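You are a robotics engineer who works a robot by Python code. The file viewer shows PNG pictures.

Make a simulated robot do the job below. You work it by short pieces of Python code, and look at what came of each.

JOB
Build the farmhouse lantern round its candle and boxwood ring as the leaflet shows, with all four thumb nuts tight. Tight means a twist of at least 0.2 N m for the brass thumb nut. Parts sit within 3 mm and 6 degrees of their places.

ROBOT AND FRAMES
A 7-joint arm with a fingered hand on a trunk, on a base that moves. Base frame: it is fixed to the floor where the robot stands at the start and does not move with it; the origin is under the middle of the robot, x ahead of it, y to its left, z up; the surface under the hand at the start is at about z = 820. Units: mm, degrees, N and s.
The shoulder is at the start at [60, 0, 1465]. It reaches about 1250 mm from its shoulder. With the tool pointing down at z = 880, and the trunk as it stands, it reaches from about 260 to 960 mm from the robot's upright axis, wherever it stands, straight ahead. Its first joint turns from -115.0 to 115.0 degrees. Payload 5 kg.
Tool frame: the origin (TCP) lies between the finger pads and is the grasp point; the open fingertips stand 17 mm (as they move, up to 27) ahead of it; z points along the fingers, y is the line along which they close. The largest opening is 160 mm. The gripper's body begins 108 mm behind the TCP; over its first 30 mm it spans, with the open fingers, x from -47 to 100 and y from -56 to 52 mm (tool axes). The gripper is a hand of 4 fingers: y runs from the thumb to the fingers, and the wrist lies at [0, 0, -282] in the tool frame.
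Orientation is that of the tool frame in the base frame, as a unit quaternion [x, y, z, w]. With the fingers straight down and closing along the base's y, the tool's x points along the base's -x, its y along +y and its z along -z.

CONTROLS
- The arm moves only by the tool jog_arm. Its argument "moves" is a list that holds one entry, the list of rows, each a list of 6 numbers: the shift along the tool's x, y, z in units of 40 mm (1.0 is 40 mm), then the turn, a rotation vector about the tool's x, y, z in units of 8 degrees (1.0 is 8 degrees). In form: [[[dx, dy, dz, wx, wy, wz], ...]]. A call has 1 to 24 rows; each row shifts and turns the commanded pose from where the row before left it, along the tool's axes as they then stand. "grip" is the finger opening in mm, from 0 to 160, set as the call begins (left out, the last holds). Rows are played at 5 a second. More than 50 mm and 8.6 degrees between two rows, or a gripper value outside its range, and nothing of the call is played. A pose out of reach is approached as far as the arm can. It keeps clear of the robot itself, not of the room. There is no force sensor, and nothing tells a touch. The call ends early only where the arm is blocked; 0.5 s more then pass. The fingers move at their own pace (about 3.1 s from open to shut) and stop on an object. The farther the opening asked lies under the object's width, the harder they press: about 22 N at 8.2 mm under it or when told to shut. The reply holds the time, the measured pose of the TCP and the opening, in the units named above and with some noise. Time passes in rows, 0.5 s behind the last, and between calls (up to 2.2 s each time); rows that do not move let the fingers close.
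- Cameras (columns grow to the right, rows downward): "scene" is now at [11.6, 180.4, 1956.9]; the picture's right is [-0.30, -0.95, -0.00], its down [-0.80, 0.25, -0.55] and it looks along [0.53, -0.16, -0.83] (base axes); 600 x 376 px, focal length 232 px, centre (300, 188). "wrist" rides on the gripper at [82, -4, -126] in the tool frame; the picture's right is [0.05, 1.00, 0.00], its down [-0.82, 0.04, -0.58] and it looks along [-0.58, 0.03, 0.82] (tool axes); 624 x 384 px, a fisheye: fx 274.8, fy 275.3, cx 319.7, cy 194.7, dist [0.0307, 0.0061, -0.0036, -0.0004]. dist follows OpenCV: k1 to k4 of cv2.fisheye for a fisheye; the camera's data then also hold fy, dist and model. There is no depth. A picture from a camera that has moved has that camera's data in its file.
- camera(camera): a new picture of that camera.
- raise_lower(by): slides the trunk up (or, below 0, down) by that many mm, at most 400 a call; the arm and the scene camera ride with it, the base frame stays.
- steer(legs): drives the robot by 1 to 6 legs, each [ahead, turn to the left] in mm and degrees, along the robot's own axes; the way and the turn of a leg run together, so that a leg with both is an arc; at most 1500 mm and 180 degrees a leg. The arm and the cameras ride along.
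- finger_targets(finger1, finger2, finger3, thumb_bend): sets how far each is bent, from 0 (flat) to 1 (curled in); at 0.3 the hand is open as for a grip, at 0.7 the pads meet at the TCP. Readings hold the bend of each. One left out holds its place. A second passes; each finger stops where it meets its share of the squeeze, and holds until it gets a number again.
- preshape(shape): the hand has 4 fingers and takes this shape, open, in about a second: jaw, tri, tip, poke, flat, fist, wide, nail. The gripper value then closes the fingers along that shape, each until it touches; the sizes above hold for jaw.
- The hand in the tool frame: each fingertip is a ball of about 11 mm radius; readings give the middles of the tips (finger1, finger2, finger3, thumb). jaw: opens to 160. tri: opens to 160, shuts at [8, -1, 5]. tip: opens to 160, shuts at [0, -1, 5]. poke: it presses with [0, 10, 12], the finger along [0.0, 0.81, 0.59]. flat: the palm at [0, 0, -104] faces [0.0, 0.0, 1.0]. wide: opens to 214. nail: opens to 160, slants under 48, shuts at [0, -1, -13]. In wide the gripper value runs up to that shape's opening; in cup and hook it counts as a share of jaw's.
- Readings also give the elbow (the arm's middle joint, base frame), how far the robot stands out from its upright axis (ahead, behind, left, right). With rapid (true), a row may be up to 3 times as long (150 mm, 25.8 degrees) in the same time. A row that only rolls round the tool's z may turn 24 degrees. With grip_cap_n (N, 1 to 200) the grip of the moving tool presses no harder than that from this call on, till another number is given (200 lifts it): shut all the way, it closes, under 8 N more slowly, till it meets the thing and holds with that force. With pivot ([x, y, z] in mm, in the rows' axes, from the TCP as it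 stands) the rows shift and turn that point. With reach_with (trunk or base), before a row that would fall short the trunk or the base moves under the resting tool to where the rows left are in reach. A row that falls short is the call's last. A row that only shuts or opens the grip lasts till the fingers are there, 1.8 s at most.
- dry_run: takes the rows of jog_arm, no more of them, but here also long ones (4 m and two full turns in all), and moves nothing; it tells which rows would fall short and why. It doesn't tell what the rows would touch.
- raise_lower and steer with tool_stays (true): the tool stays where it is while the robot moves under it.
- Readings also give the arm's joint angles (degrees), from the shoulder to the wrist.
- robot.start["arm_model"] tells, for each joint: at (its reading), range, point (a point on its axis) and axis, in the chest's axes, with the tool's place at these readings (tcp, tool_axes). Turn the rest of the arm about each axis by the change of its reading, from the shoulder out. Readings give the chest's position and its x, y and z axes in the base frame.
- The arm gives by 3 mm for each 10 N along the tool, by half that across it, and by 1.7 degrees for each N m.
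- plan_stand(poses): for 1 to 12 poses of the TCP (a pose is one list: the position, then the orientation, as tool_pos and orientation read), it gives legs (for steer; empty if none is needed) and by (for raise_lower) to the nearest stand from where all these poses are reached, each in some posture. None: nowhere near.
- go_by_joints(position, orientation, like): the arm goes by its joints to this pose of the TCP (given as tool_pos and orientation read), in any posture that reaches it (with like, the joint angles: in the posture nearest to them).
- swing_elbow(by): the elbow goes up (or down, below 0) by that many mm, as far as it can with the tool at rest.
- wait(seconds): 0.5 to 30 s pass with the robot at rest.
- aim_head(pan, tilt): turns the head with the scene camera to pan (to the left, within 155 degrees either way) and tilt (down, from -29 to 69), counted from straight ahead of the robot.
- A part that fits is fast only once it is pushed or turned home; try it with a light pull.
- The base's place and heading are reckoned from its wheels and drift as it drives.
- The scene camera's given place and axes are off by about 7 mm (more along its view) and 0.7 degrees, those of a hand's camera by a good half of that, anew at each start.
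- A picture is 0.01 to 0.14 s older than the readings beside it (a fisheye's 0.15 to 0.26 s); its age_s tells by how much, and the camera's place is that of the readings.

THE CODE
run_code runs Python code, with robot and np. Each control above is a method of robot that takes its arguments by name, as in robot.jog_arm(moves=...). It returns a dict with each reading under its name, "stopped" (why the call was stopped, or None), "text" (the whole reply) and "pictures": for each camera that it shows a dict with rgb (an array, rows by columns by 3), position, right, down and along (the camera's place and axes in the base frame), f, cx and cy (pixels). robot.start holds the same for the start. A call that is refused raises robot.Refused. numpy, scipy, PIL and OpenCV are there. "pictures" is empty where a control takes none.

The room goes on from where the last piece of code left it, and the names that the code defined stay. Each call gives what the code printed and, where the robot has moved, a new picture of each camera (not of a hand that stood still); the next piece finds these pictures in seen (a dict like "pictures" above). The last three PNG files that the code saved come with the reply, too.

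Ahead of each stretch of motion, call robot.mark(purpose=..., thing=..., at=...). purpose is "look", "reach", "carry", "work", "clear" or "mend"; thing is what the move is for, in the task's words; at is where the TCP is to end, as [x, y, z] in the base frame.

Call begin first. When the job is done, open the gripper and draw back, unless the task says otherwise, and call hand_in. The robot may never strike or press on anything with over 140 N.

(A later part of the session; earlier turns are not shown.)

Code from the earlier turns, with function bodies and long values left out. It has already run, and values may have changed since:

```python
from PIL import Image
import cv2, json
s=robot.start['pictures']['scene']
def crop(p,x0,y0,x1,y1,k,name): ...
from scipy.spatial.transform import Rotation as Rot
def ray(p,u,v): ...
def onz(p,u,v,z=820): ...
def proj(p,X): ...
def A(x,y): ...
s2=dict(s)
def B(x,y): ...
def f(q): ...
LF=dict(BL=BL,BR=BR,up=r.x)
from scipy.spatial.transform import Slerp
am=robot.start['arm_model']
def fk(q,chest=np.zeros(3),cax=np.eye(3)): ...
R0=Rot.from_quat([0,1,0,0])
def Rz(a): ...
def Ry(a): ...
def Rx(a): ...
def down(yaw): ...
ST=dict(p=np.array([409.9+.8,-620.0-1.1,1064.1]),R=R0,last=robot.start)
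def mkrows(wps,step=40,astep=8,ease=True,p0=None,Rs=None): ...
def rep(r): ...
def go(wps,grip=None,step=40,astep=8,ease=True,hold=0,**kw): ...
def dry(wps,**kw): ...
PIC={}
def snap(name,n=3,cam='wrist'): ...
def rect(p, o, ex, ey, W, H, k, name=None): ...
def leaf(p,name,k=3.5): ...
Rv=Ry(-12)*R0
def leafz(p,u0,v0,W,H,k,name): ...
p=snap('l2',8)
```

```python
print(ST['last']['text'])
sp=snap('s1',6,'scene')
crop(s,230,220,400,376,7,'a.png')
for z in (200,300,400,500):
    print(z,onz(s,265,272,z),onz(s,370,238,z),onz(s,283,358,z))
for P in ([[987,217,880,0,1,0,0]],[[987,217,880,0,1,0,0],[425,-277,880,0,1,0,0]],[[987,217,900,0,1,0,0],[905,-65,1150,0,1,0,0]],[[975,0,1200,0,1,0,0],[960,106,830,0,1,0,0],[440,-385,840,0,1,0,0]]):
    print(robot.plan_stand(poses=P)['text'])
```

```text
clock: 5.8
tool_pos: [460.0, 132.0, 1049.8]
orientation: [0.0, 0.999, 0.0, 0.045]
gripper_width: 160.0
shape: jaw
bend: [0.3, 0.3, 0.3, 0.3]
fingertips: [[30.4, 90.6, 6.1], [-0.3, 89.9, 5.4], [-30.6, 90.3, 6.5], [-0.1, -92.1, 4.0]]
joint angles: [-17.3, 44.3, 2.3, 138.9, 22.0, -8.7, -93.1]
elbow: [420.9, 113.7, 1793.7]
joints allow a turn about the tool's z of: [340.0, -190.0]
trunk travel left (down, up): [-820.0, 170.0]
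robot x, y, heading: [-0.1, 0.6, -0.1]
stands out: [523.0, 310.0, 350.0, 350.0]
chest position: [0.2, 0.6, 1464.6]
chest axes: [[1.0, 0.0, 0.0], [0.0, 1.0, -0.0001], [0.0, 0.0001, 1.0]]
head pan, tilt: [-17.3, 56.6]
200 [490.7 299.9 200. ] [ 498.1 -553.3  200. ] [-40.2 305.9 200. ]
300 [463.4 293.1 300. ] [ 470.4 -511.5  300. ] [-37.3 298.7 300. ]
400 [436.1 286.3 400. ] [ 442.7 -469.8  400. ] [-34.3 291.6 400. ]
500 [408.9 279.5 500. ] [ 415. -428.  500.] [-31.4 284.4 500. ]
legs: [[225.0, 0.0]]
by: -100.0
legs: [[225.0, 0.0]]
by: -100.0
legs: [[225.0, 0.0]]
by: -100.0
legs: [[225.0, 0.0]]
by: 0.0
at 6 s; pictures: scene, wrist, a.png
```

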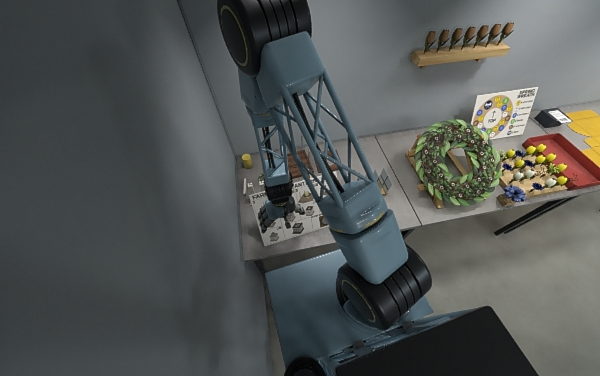

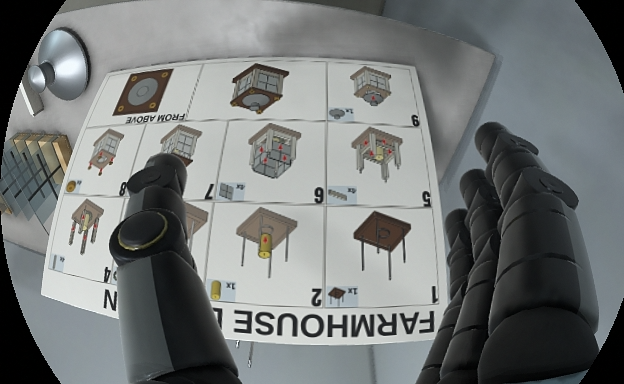

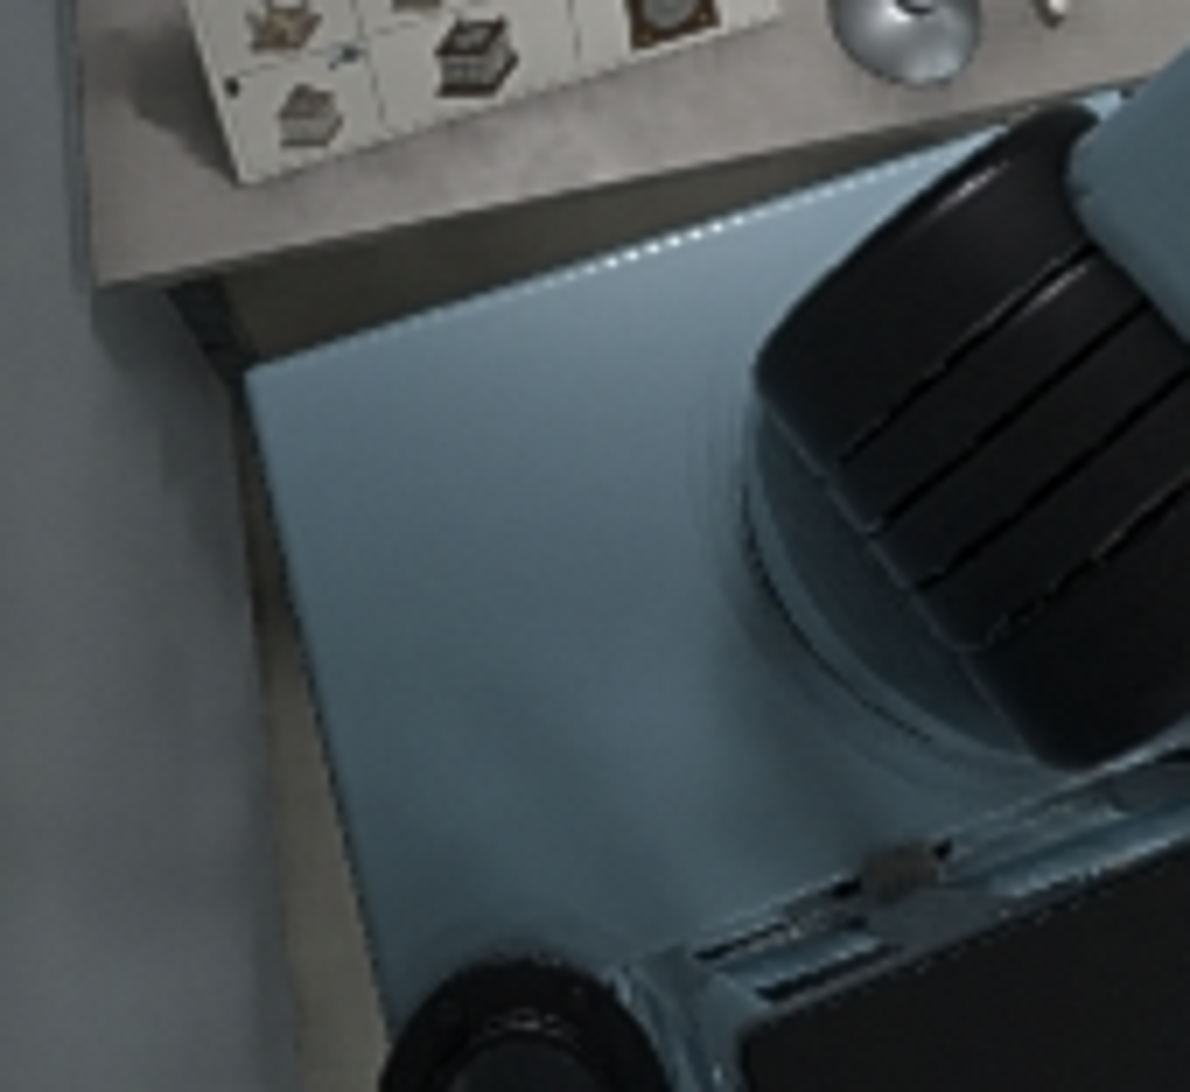

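```python
w0=robot.start['pictures']['wrist']
print('wall-floor',onz(s,265,305.7,0),onz(s,272.9,362.9,0))
print('leg',onz(s,254.3,261.4,820),onz(s,261.4,259.3,820))
for z in (0,100,200,300,400): print(z,[onz(w0,u,v,z) for u,v in [(422,2),(450,33),(490,46),(530,42),(563,10)]])
crop(w0,380,0,624,120,6,'a.png')
def top(p,x0,x1,y0,y1,z,k,name=None):
    # plan view: up = +x, left = +y
    return rect(p,[x1,y1,z],[0,-1,0],[-1,0,0],y1-y0,x1-x0,k,name)
top(s2,250,1150,-750,450,820,1.2,'b.png')
```

```text
wall-floor [303.6 367.4   0. ] [-51.6 392.1   0. ]
leg [385.8 296.5 820. ] [385.6 261.4 820. ]
0 [array([ 186.7, -214.7,    0. ]), array([294.4, -68.8,   0. ]), array([307.2, 144.8,   0. ]), array([228.1, 373.4,   0. ]), array([  0.4, 554.2,   0. ])]
100 [array([ 198.7, -249.2,  100. ]), array([ 297.3, -115.6,  100. ]), array([309.1,  80.1, 100. ]), array([236.6, 289.5, 100. ]), array([ 28. , 455.1, 100. ])]
200 [array([ 210.6, -283.7,  200. ]), array([ 300.2, -162.3,  200. ]), array([310.9,  15.5, 200. ]), array([245.1, 205.6, 200. ]), array([ 55.6, 356. , 200. ])]
300 [array([ 222.6, -318.1,  300. ]), array([ 303.2, -209. ,  300. ]), array([312.8, -49.2, 300. ]), array([253.6, 121.7, 300. ]), array([ 83.2, 256.9, 300. ])]
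400 [array([ 234.6, -352.6,  400. ]), array([ 306.1, -255.8,  400. ]), array([ 314.6, -113.9,  400. ]), array([262.1,  37.8, 400. ]), array([110.9, 157.9, 400. ])]
at 6 s; pictures: a.png, b.png
```

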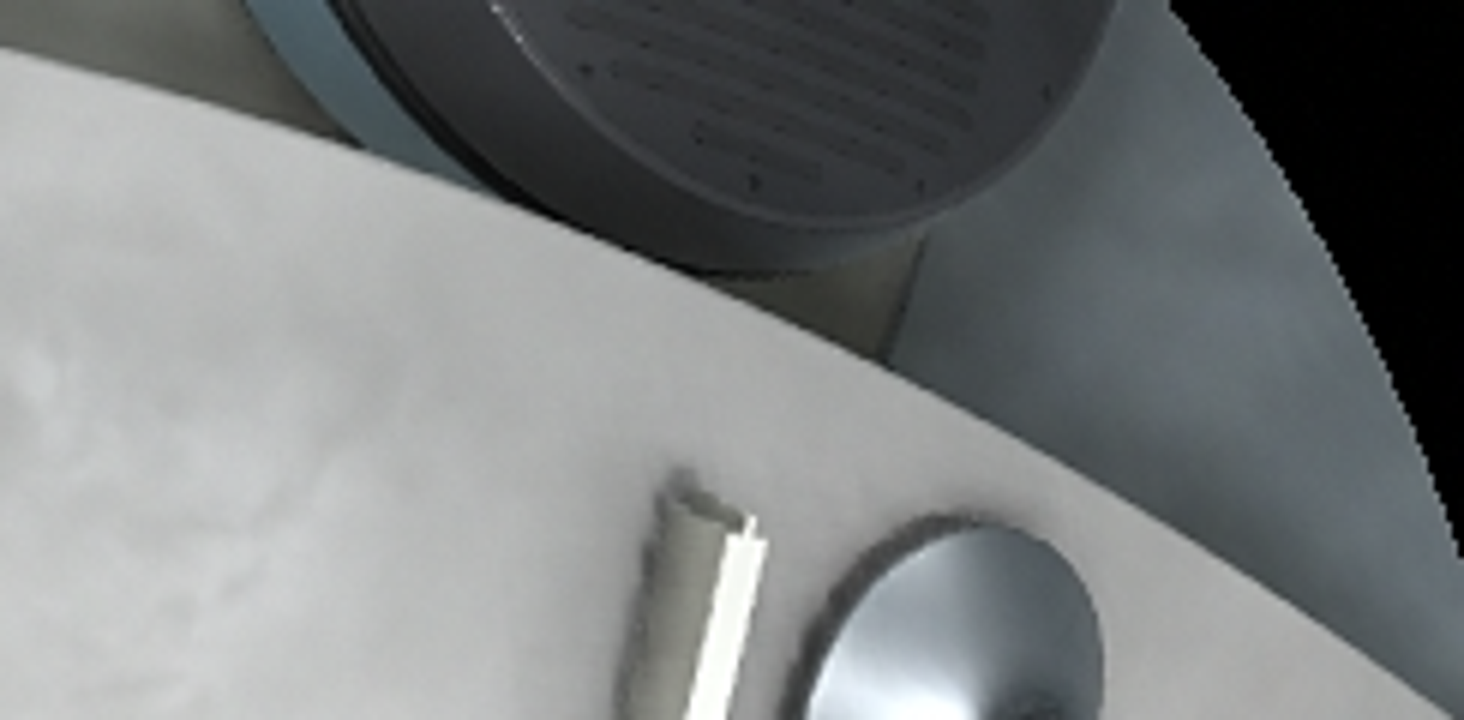

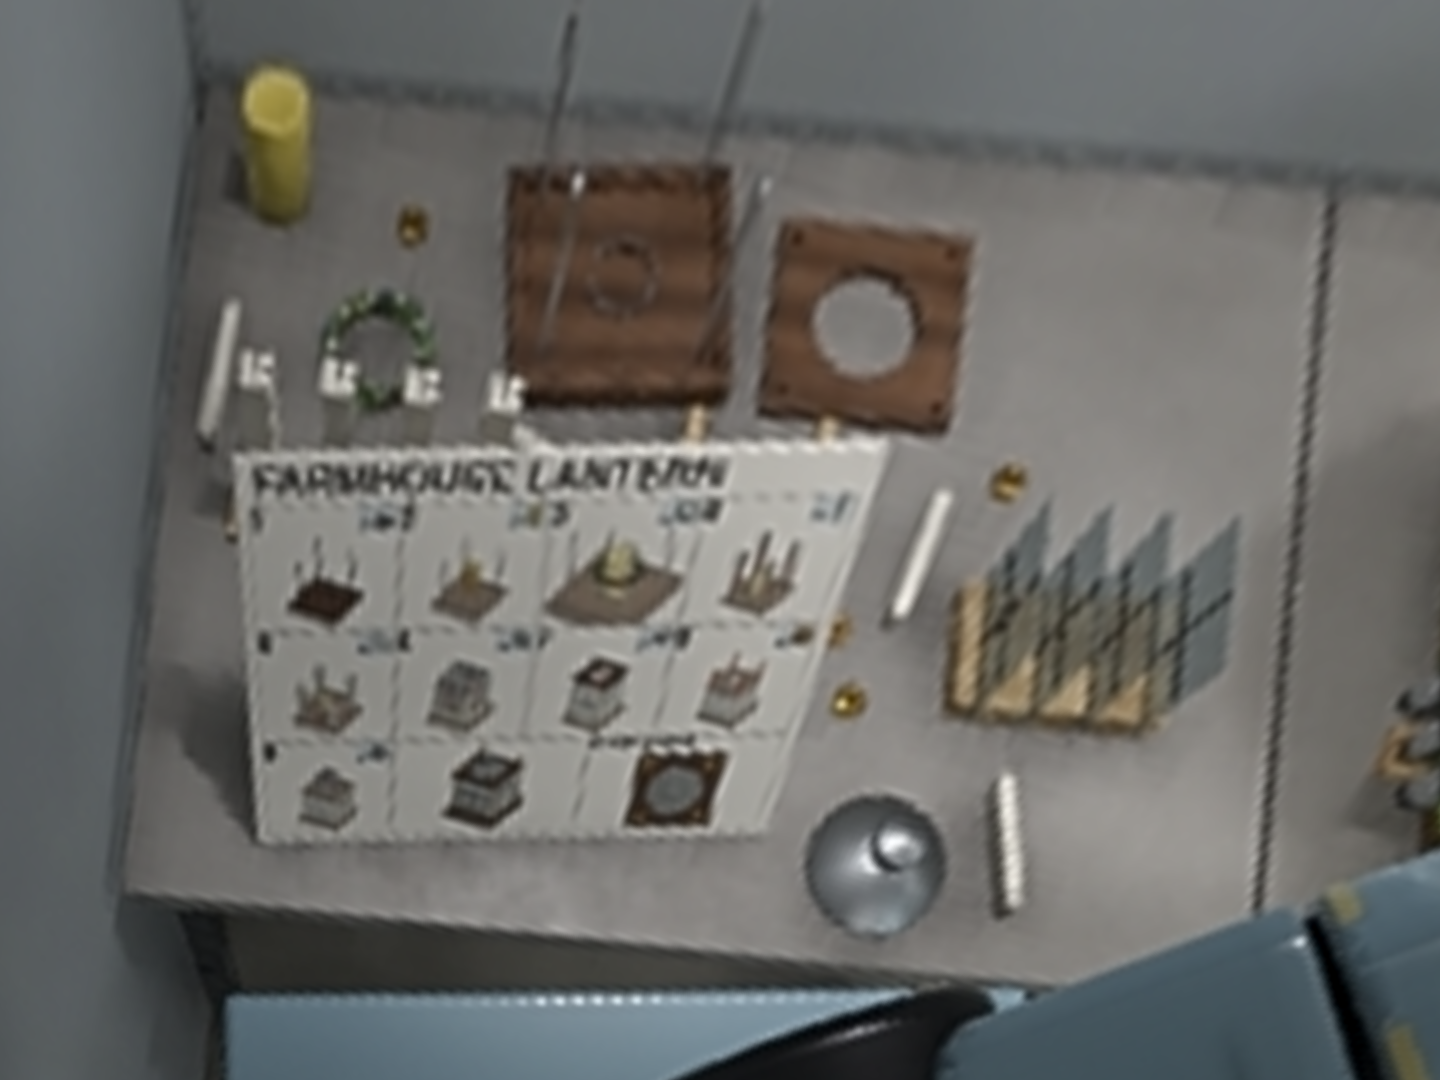

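```python
robot.mark(purpose='reach',thing='candle',at=[745,90,1170])
r=go([([490,120,1140],Ry(-2)*R0),([595,90,1170],R0)])
r=robot.steer(legs=[[150,0]])
print(r['text'])
```

```text
t 8.1 pos [594.5, 91.1, 1169.9] err [-0.5  1.1 -0.1] rot err [ 0.1  0.1 -0.1] w 160.0 q [-20.0, 34.8, -12.3, 121.9, 17.0, 25.0, -95.7] stop None
clock: 9.7
tool_pos: [745.2, 91.5, 1167.9]
orientation: [0.001, 1.0, 0.001, -0.001]
gripper_width: 160.0
shape: jaw
bend: [0.3, 0.3, 0.3, 0.3]
fingertips: [[30.4, 90.6, 6.1], [-0.3, 89.9, 5.4], [-30.6, 90.3, 6.5], [-0.1, -92.1, 4.0]]
joint angles: [-20.0, 34.8, -12.3, 121.9, 17.0, 25.0, -95.7]
elbow: [514.9, 99.3, 1853.3]
trunk travel left (down, up): [-821.0, 169.0]
robot x, y, heading: [150.4, -2.5, -0.1]
stands out: [653.0, 310.0, 350.0, 350.0]
chest position: [151.8, 0.2, 1466.2]
chest axes: [[1.0, -0.0007, -0.0008], [0.0007, 1.0, -0.0001], [0.0008, 0.0001, 1.0]]
head pan, tilt: [-17.3, 56.6]
at 10 s; pictures: scene, wrist
```

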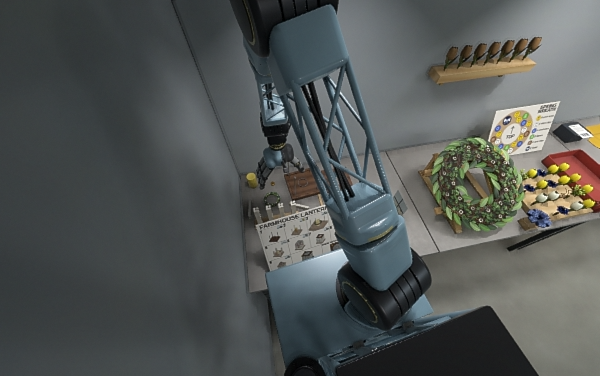

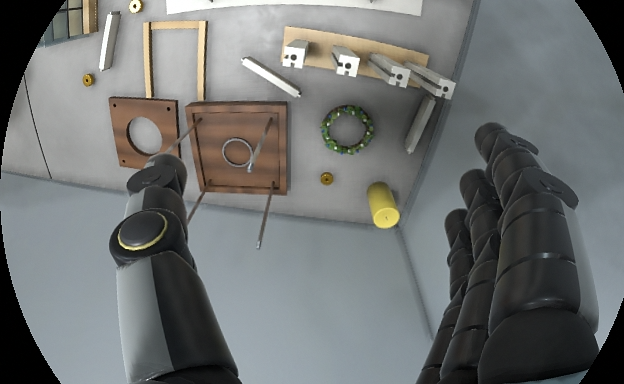

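```python
ST['p']=np.array([745.4,91.0,1169.0])
p=snap('o1',10)
print(p['position'],p['along'],p['right'])
crop(p,230,10,470,170,6.5,'a.png')
crop(p,70,10,310,260,5.5,'b.png')
top(p,600,1100,-420,340,820,2,'c.png')
```

```text
[ 664.5   86.6 1295.4] [ 0.6  0.  -0.8] [-0.1  1.   0. ]
at 10 s; pictures: a.png, b.png, c.png
```

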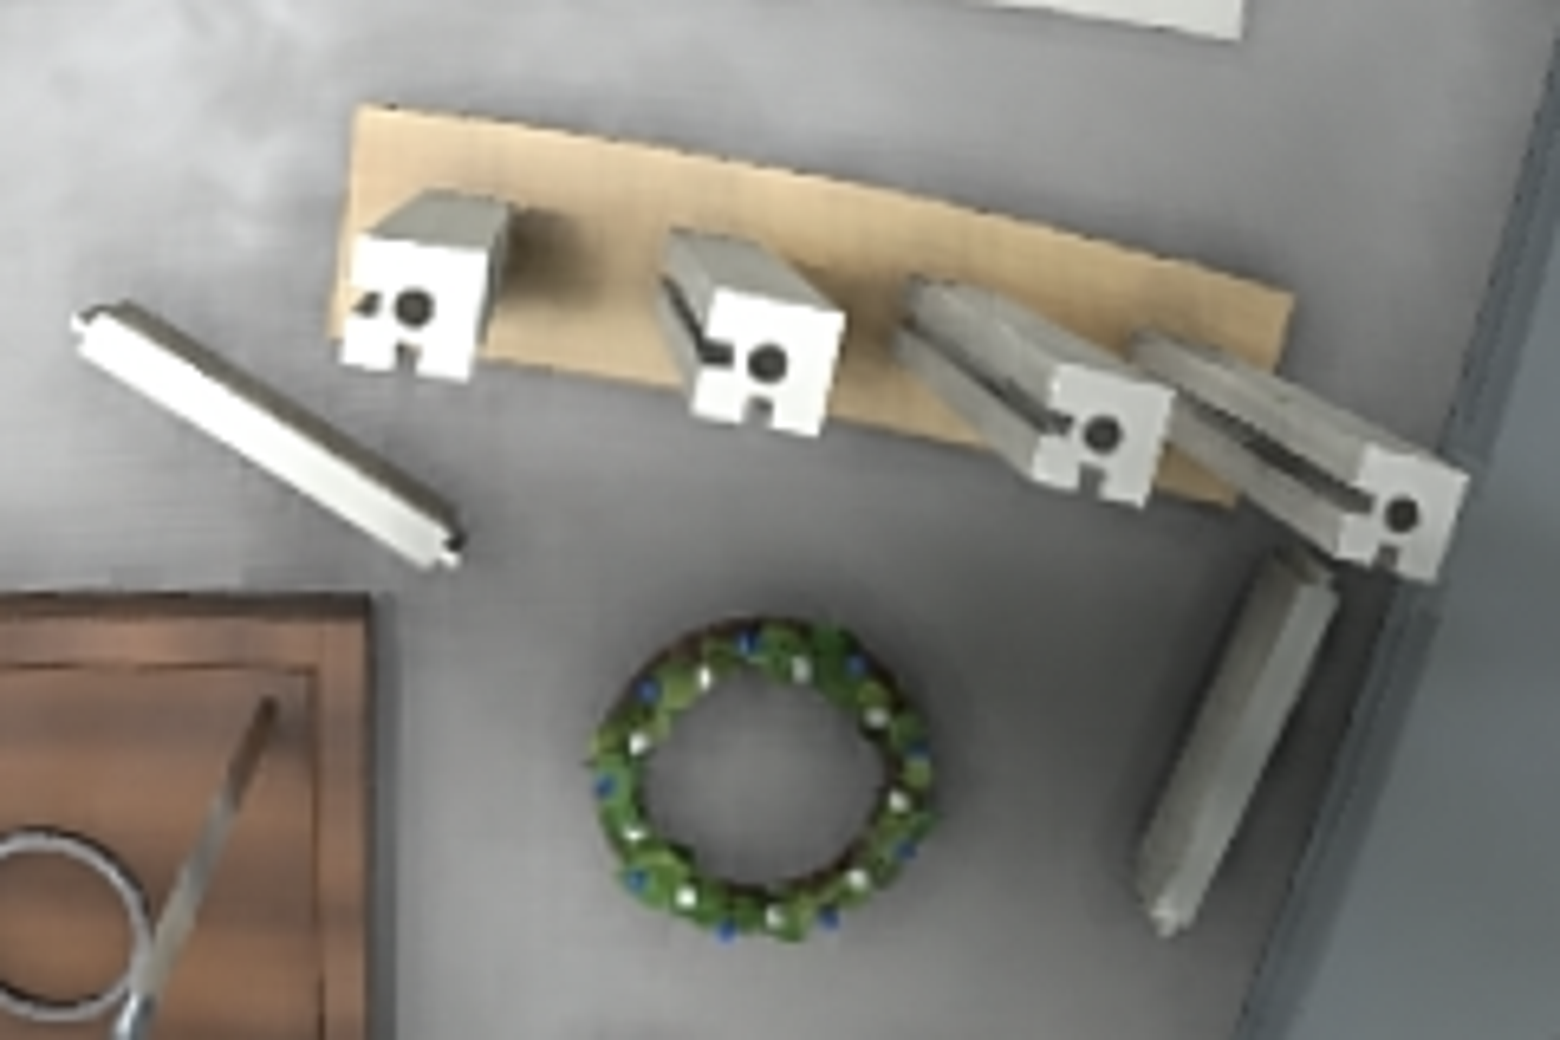

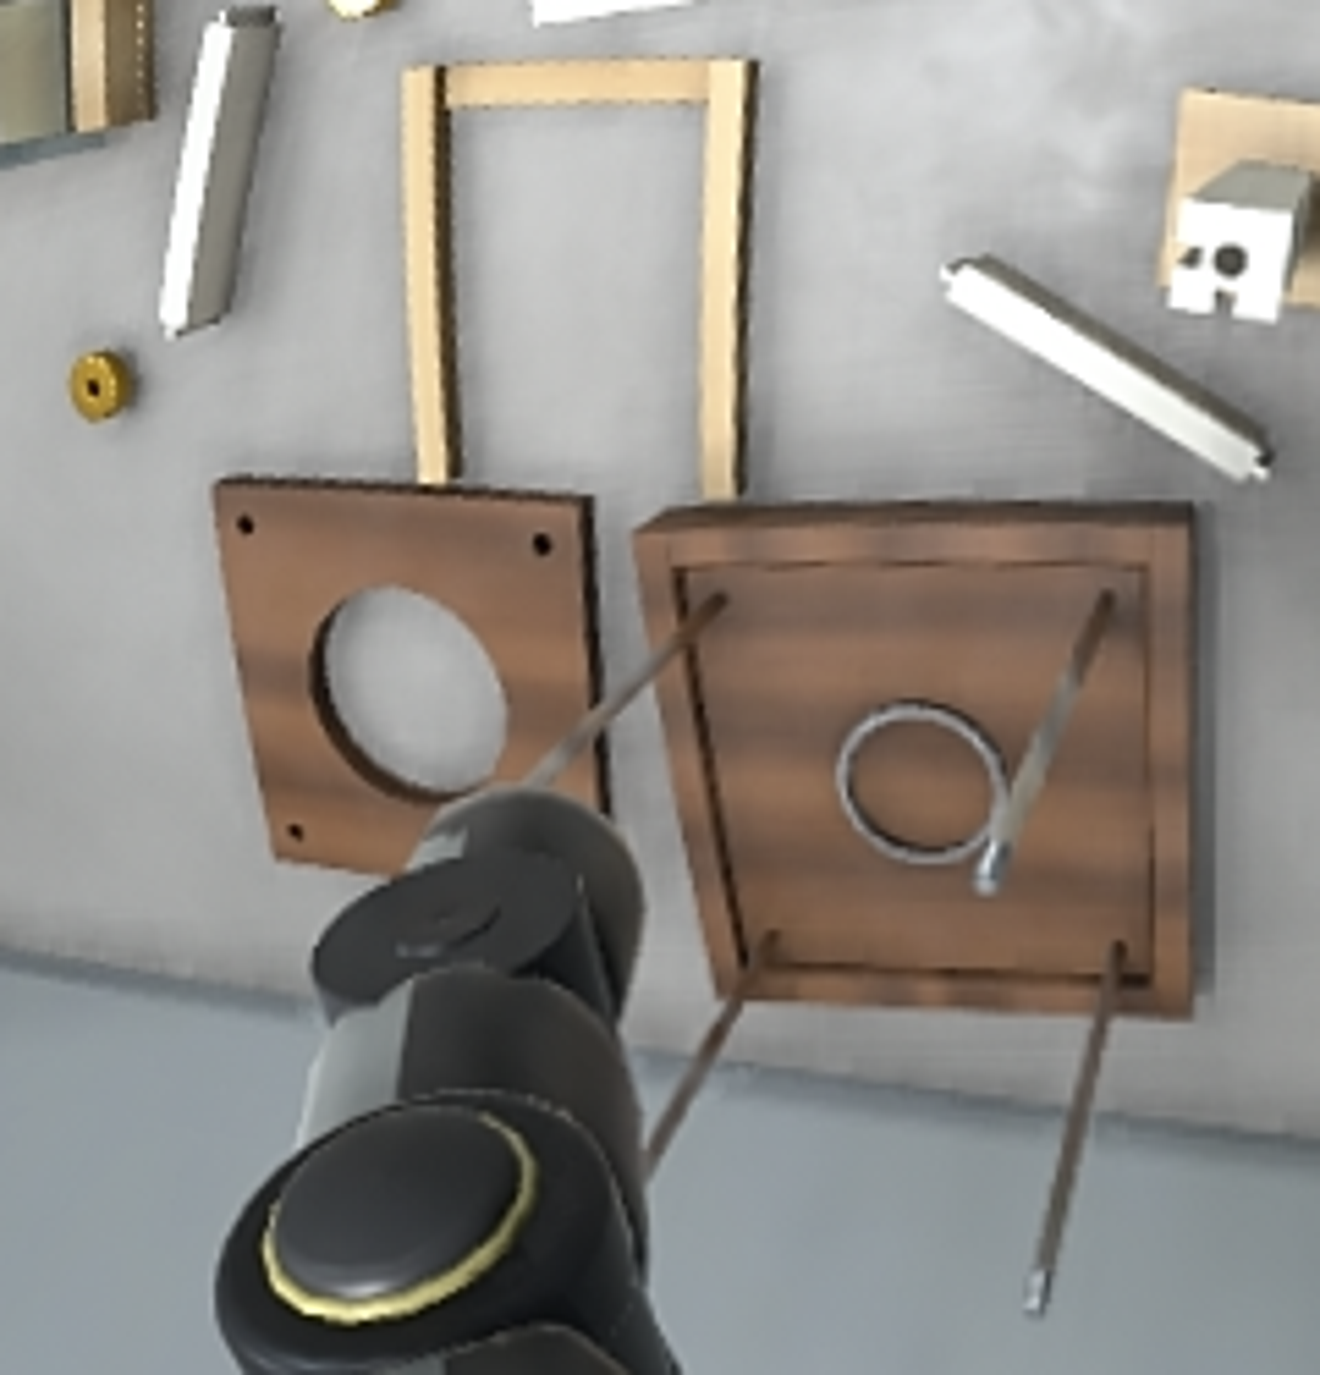

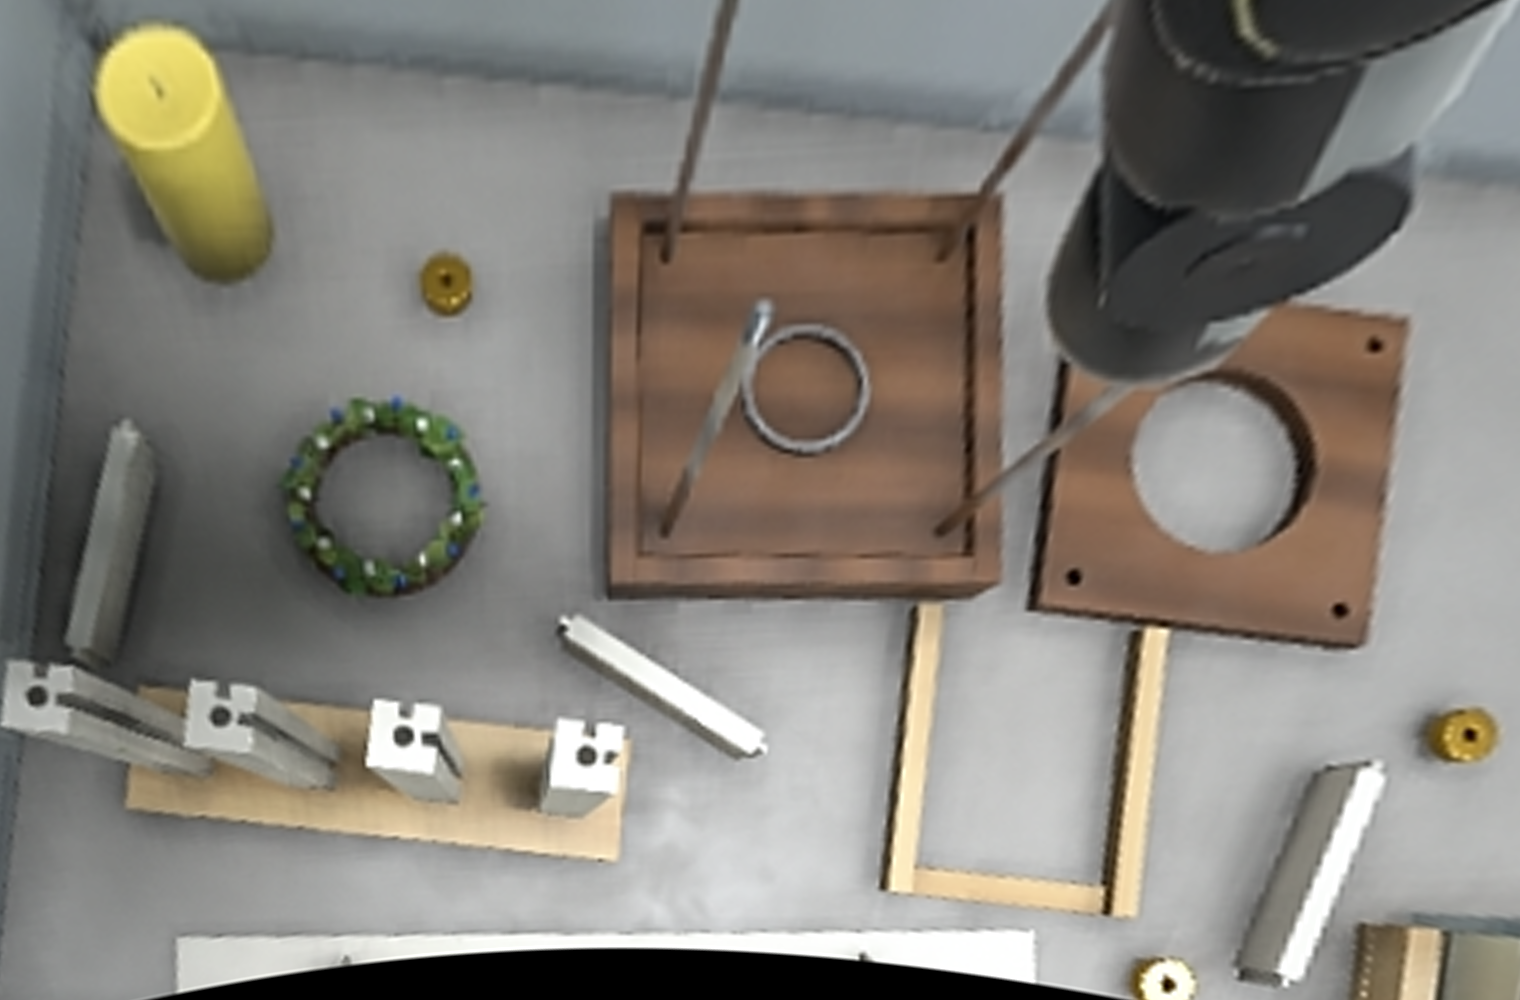

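```python
from PIL import ImageDraw
# nominal camera in tool frame
def cam_in_tool(p):
    Rc=np.array([p['right'],p['down'],p['along']]).T
    return p['cR'].inv().apply(p['position']-p['cp']), p['cR'].inv().as_matrix()@Rc
np.set_printoptions(precision=4)
for k in('l1','l2','o1'): print(*cam_in_tool(PIC[k]))
np.set_printoptions(precision=1)
def view(p,x0,y0,x1,y1,k,name,lines=(),pts=(),gain=None):
    a=p['rgb'][y0:y1,x0:x1]
    if gain: a=(255*(a/255.)**gain).astype(np.uint8)
    im=Image.fromarray(a).resize((int((x1-x0)*k),int((y1-y0)*k)),Image.BICUBIC);d=ImageDraw.Draw(im)
    T=lambda uv:[((u-x0+.5)*k-.5,(v-y0+.5)*k-.5) for u,v in uv]
    for L in lines:
        L=np.array(L,float);LL=np.vstack([np.linspace(L[i],L[i+1],6) for i in range(len(L)-1)])
        d.line(T(proj(p,LL)),fill=(255,0,0),width=1)
    for X in pts:
        u,v=T(proj(p,X))[0];d.line([u-6,v,u+6,v],fill=(0,255,255));d.line([u,v-6,u,v+6],fill=(0,255,255))
    im.save(name);VW[name]=(p,x0,y0,k)
VW={}
def px(name,x,y):
    p,x0,y0,k=VW[name];return (x0+(x+.5)/k-.5,y0+(y+.5)/k-.5)
def ball(p,c,r):
    d=c-p['position'];L=np.linalg.norm(d);d/=L;a=np.cross(d,[0.1,0.2,1]);a/=np.linalg.norm(a);b=np.cross(d,a)
    t=np.linspace(0,2*np.pi,25);return c-d*r*r/L+(np.outer(np.cos(t),a)+np.outer(np.sin(t),b))*r*np.sqrt(1-r*r/L/L)
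def circ(c,r,n=25):
    t=np.linspace(0,2*np.pi,n);return np.array(c,float)+r*np.c_[np.cos(t),np.sin(t),0*t]
p=PIC['o1']
tips=[[30,90.3,6.3],[0,90.3,6.3],[-30,90.3,6.3],[0,-92.1,4]]
view(p,100,100,560,260,3.4,'a.png',lines=[ball(p,p['cp']+p['cR'].apply(t),11) for t in tips],gain=.6)
view(p,175,85,305,260,8,'b.png')
view(p,310,95,440,240,9,'c.png')
```

```text
[  81.1682   -2.2    -124.5986] [[ 0.0477 -0.818  -0.5732]
 [ 0.9989  0.0394  0.027 ]
 [ 0.0005 -0.5738  0.819 ]]
[  82.9943   -2.1    -125.3103] [[ 0.0525 -0.8147 -0.5776]
 [ 0.9987  0.0428  0.0305]
 [-0.0001 -0.5783  0.8157]]
[  80.9   -4.4 -126.4] [[ 0.0524 -0.8165 -0.5749]
 [ 0.9986  0.0415  0.032 ]
 [-0.0023 -0.5759  0.8176]]
at 10 s; pictures: a.png, b.png, c.png
```

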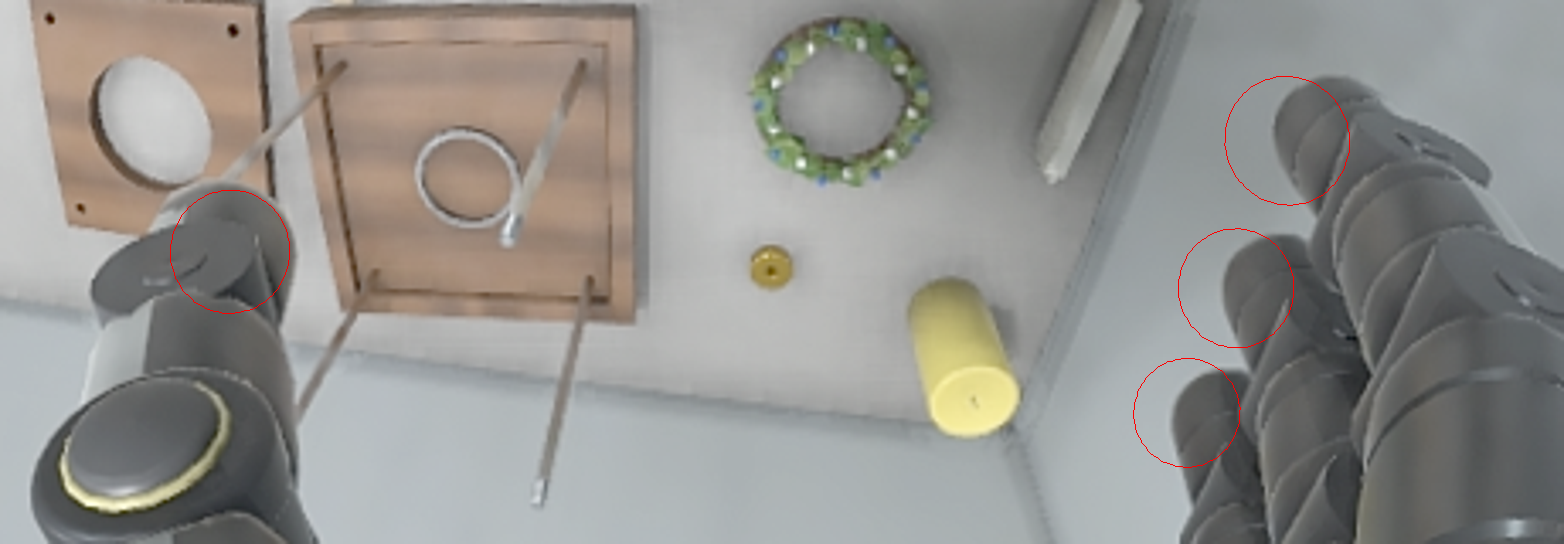

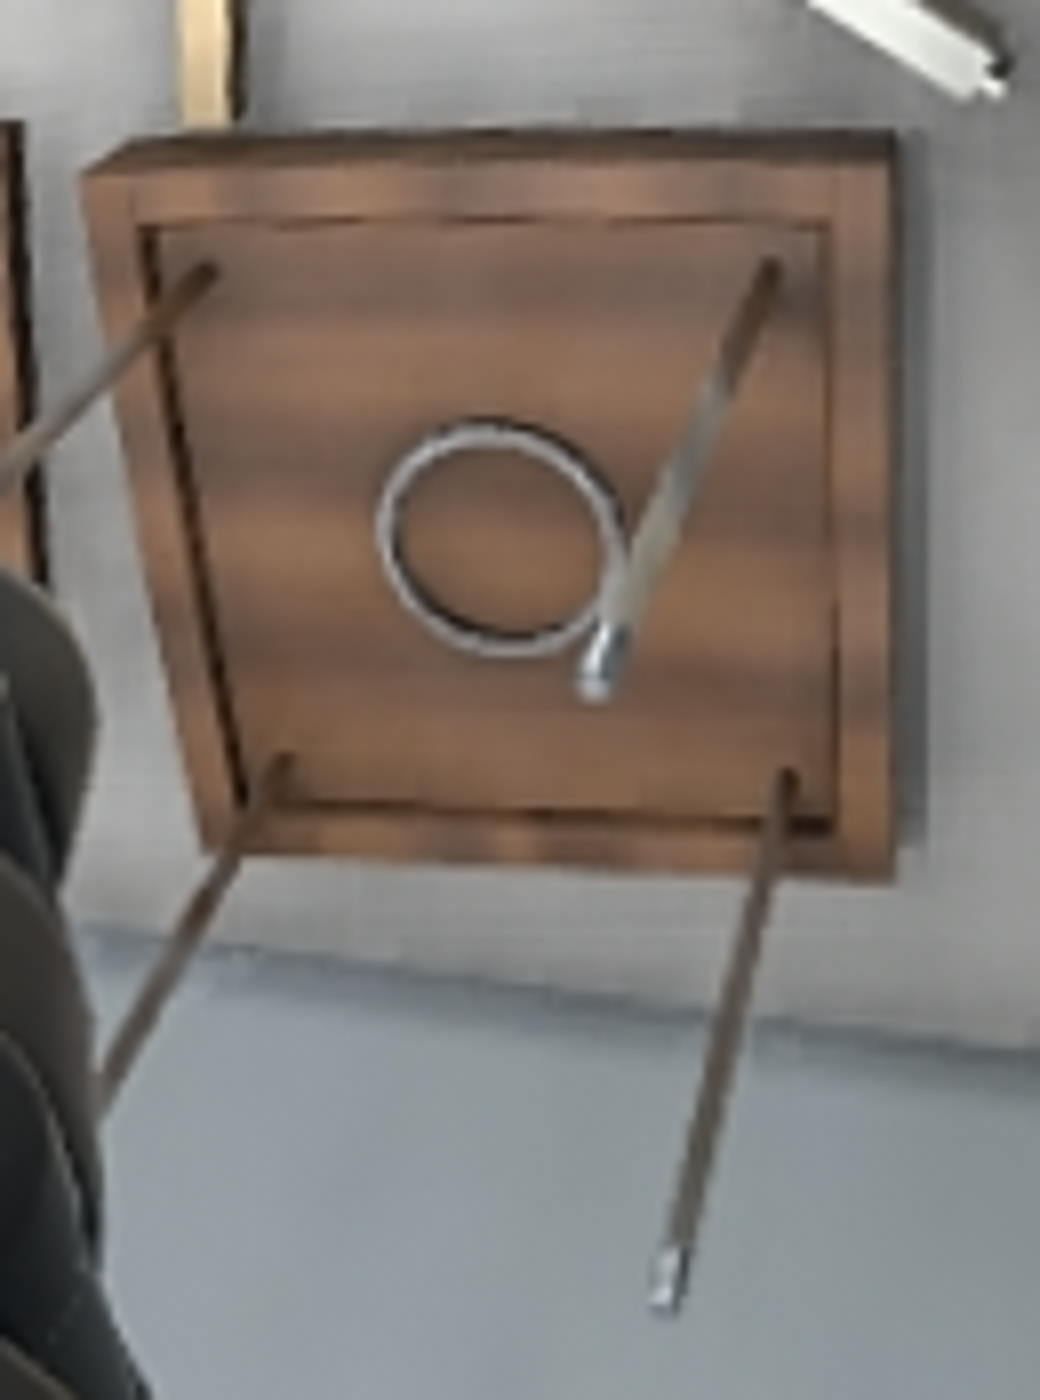

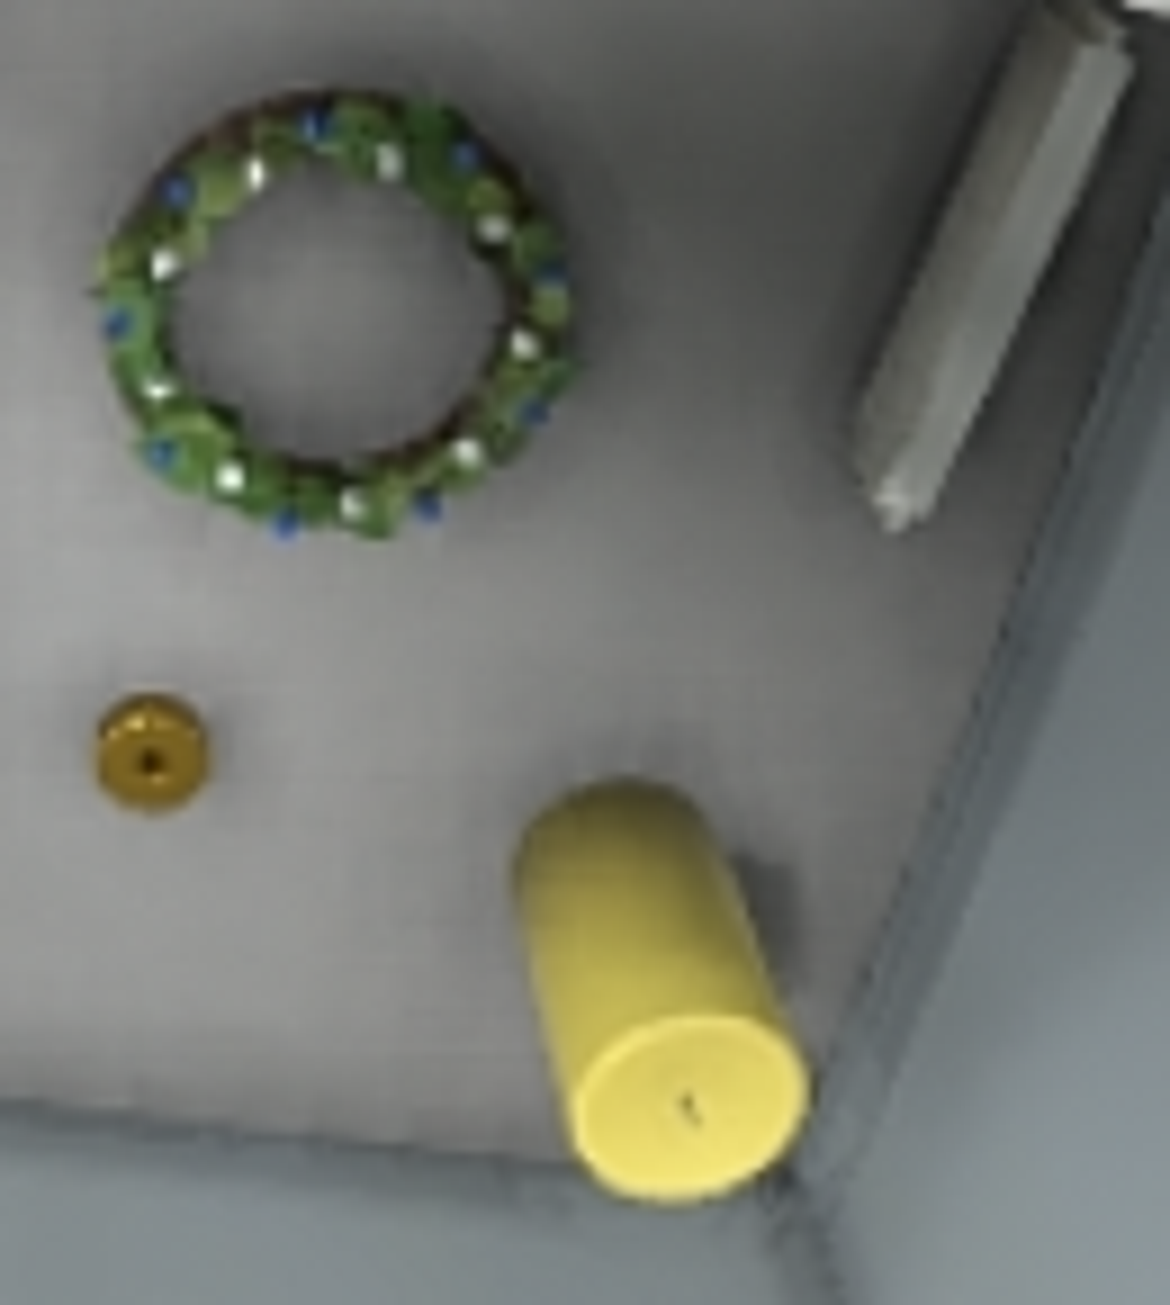

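```python
rs=[robot.camera(camera='wrist') for i in range(4)]
np.set_printoptions(precision=4)
for r in rs:
    q=r['pictures']['wrist'];print(q['position'],q['along'],q['right'],q['age_s'],r['taken'])
print(np.std(rs[0]['pictures']['wrist']['rgb'].astype(float)-rs[1]['pictures']['wrist']['rgb']))
np.set_printoptions(precision=1)
p=PIC['o1']
def tri(obs):
    Am=np.zeros((3,3));b=np.zeros(3)
    for p,uv in obs:
        d=ray(p,*uv);M=np.eye(3)-np.outer(d,d);Am+=M;b+=M@p['position']
    X=np.linalg.solve(Am,b);return X,[np.round(proj(p,X)[0]-uv,1) for p,uv in obs]
print('FL tip',tri([(p,px('b.png',665,1305)),(s,B(362,72))]))
print('NL tip',tri([(p,px('b.png',594,690)),(s,B(412,203))]))
for n,q in dict(NL=(770,266),NR=(210,270),FL=(789,777),FR=(282,762)).items(): print(n,onz(p,*px('b.png',*q),838))
for n,q in dict(NL=(888,165),NR=(82,178),FL=(893,880),FR=(203,850)).items(): print('corner',n,onz(p,*px('b.png',*q),843))
print('cup',onz(p,*px('b.png',503,540),843))
print('candle top',tri([(p,px('c.png',688,1105)),(s,B(90,213))]))
print('nut',tri([(p,px('c.png',151,762)),(s,B(254,274))]))
```

```text
[ 664.5   86.6 1295.4] [ 0.5749  0.032  -0.8176] [-0.0524  0.9986  0.0023] 0.188 
[ 664.5   86.6 1295.4] [ 0.5749  0.032  -0.8176] [-0.0524  0.9986  0.0023] 0.188 
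[ 664.5   86.6 1295.4] [ 0.5749  0.032  -0.8176] [-0.0524  0.9986  0.0023] 0.188 
[ 664.5   86.6 1295.4] [ 0.5749  0.032  -0.8176] [-0.0524  0.9986  0.0023] 0.188 
2.3512892521946283
FL tip (array([1006.5,   -2.4,  970.5]), [array([-0.6, -1.4]), array([-0.3, -0.3])])
NL tip (array([841.9,   3.6, 999.2]), [array([-2.1,  0.9]), array([-0.4,  0.3])])
NL [826.5  10.5 838. ]
NR [ 827.3 -121.   838. ]
FL [959.3  10.5 838. ]
FR [ 960.3 -123.2  838. ]
corner NL [801.3  37.1 843. ]
corner NR [ 802.5 -147.7  843. ]
corner FL [985.7  36.6 843. ]
corner FR [ 985.4 -148.8  843. ]
cup [893.1 -54.6 843. ]
candle top (array([950.2, 214.1, 946.1]), [array([-0.1, -0.4]), array([-0.1, -0.1])])
nut (array([929.3, 111.2, 865.5]), [array([-1.3, -1.1]), array([-0.5, -0.2])])
at 10 s; pictures: none, as the robot has not moved
```

```python
dry([([940,120,1080],down(90)),([984,228,980],down(90)),([984,228,885],down(90))],step=40,astep=8)
robot.mark(purpose='reach',thing='candle',at=[984,228,890])
r=go([([940,120,1080],down(90))],grip=85)
p=snap('c1',8);print(r['fingertips'],r['bend'])
tips=r['fingertips']
view(p,0,0,624,384,2.5,'a.png',lines=[ball(p,np.array(r['tool_pos'])+Rot.from_quat(r['orientation']).apply(t),11) for t in tips],gain=.7)
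```

```text
every row is in reach
fingertips at the last pose, as now bent (base frame): [[893.0, 198.0, 879.0], [893.0, 228.0, 879.0], [893.0, 258.0, 879.0], [1075.0, 228.0, 881.0]]
t 13.0 pos [939.2, 121.1, 1081.3] err [-0.8  1.1  1.3] rot err [0.2 0.3 0. ] w 85.0 q [-1.3, 56.5, 12.0, 88.5, -16.4, 36.9, -158.8] stop None
[[29.1, 51.9, 5.4], [0.1, 52.8, 5.9], [-28.8, 53.3, 5.4], [-0.1, -54.8, 3.7]] [0.49, 0.49, 0.49, 0.49]
at 13 s; pictures: scene, wrist, a.png
```

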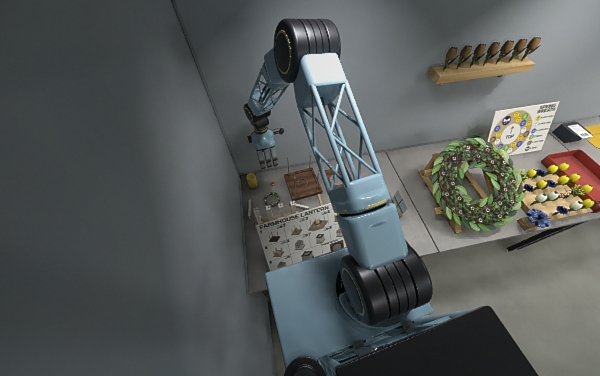

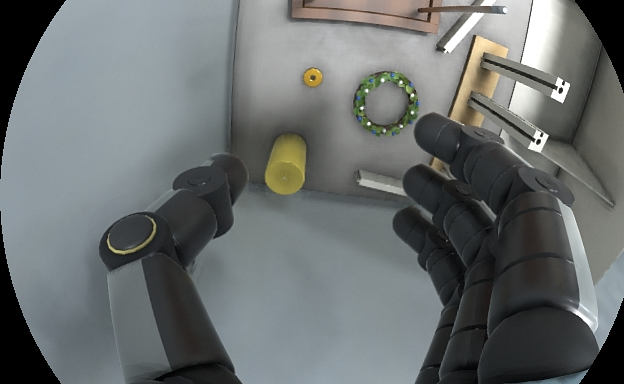

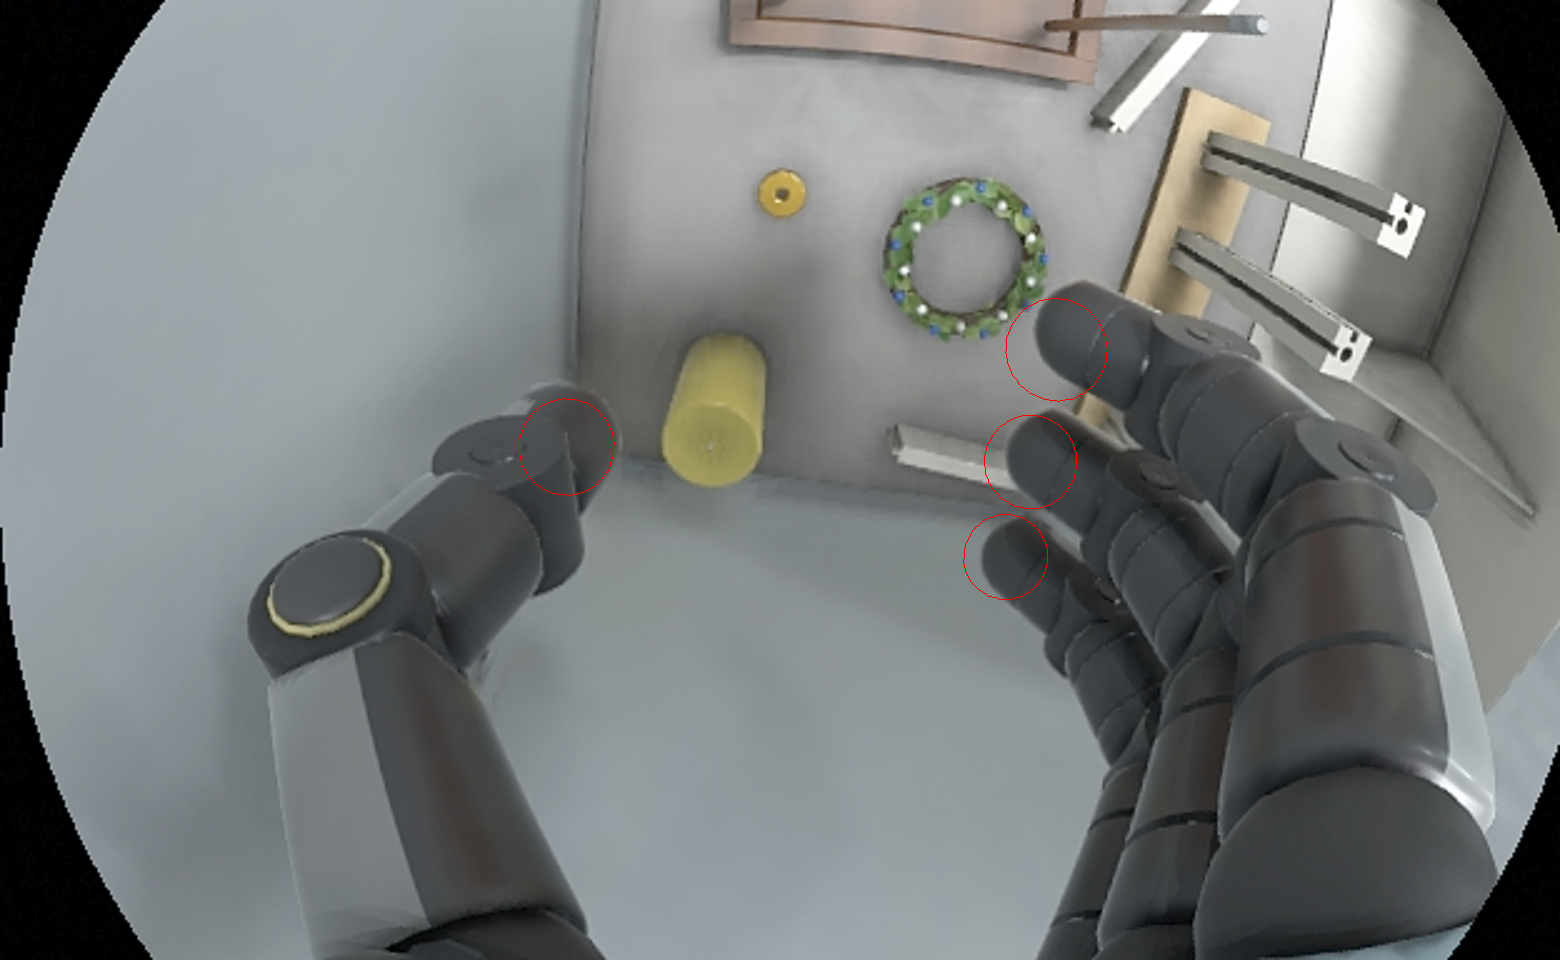

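```python
def toolcam(p,Rt,pt):
    q=dict(p);q['position']=Rt.inv().apply(p['position']-pt)
    for k in('right','down','along'):q[k]=Rt.inv().apply(p[k])
    return q
def onx(p,u,v,x):
    d=ray(p,u,v);o=np.array(p['position']);return o+d*(x-o[0])/d[0]
def ony(p,u,v,y):
    d=ray(p,u,v);o=np.array(p['position']);return o+d*(y-o[1])/d[1]
r=ST['last'];tc=toolcam(p,Rot.from_quat(r['orientation']),np.array(r['tool_pos']));print(tc['position'])
for n,q,x in [('th knuckle',(330,583),14),('th kn outer',(248,620),10),('th dist',(497,452),12),('f1 kn',(1365,462),42),('f1 kn outer',(1437,500),40),('f1 dist',(1205,337),41),('f1 base',(1495,880),40)]:
    print(n,onx(tc,*px('a.png',*q),x))
view(p,255,50,435,200,8,'a.png')
view(p,410,0,590,160,8,'b.png')
```

```text
[  82.1   -5.6 -125.1]
th knuckle [ 14.  -75.2 -59.5]
th kn outer [ 10.  -90.8 -66.2]
th dist [ 12.  -61.4 -17.9]
f1 kn [ 42.   83.1 -54.7]
f1 kn outer [ 40.   97.6 -61. ]
f1 dist [41.  78.3 -7.7]
f1 base [  40.    54.4 -117.3]
at 13 s; pictures: a.png, b.png
```

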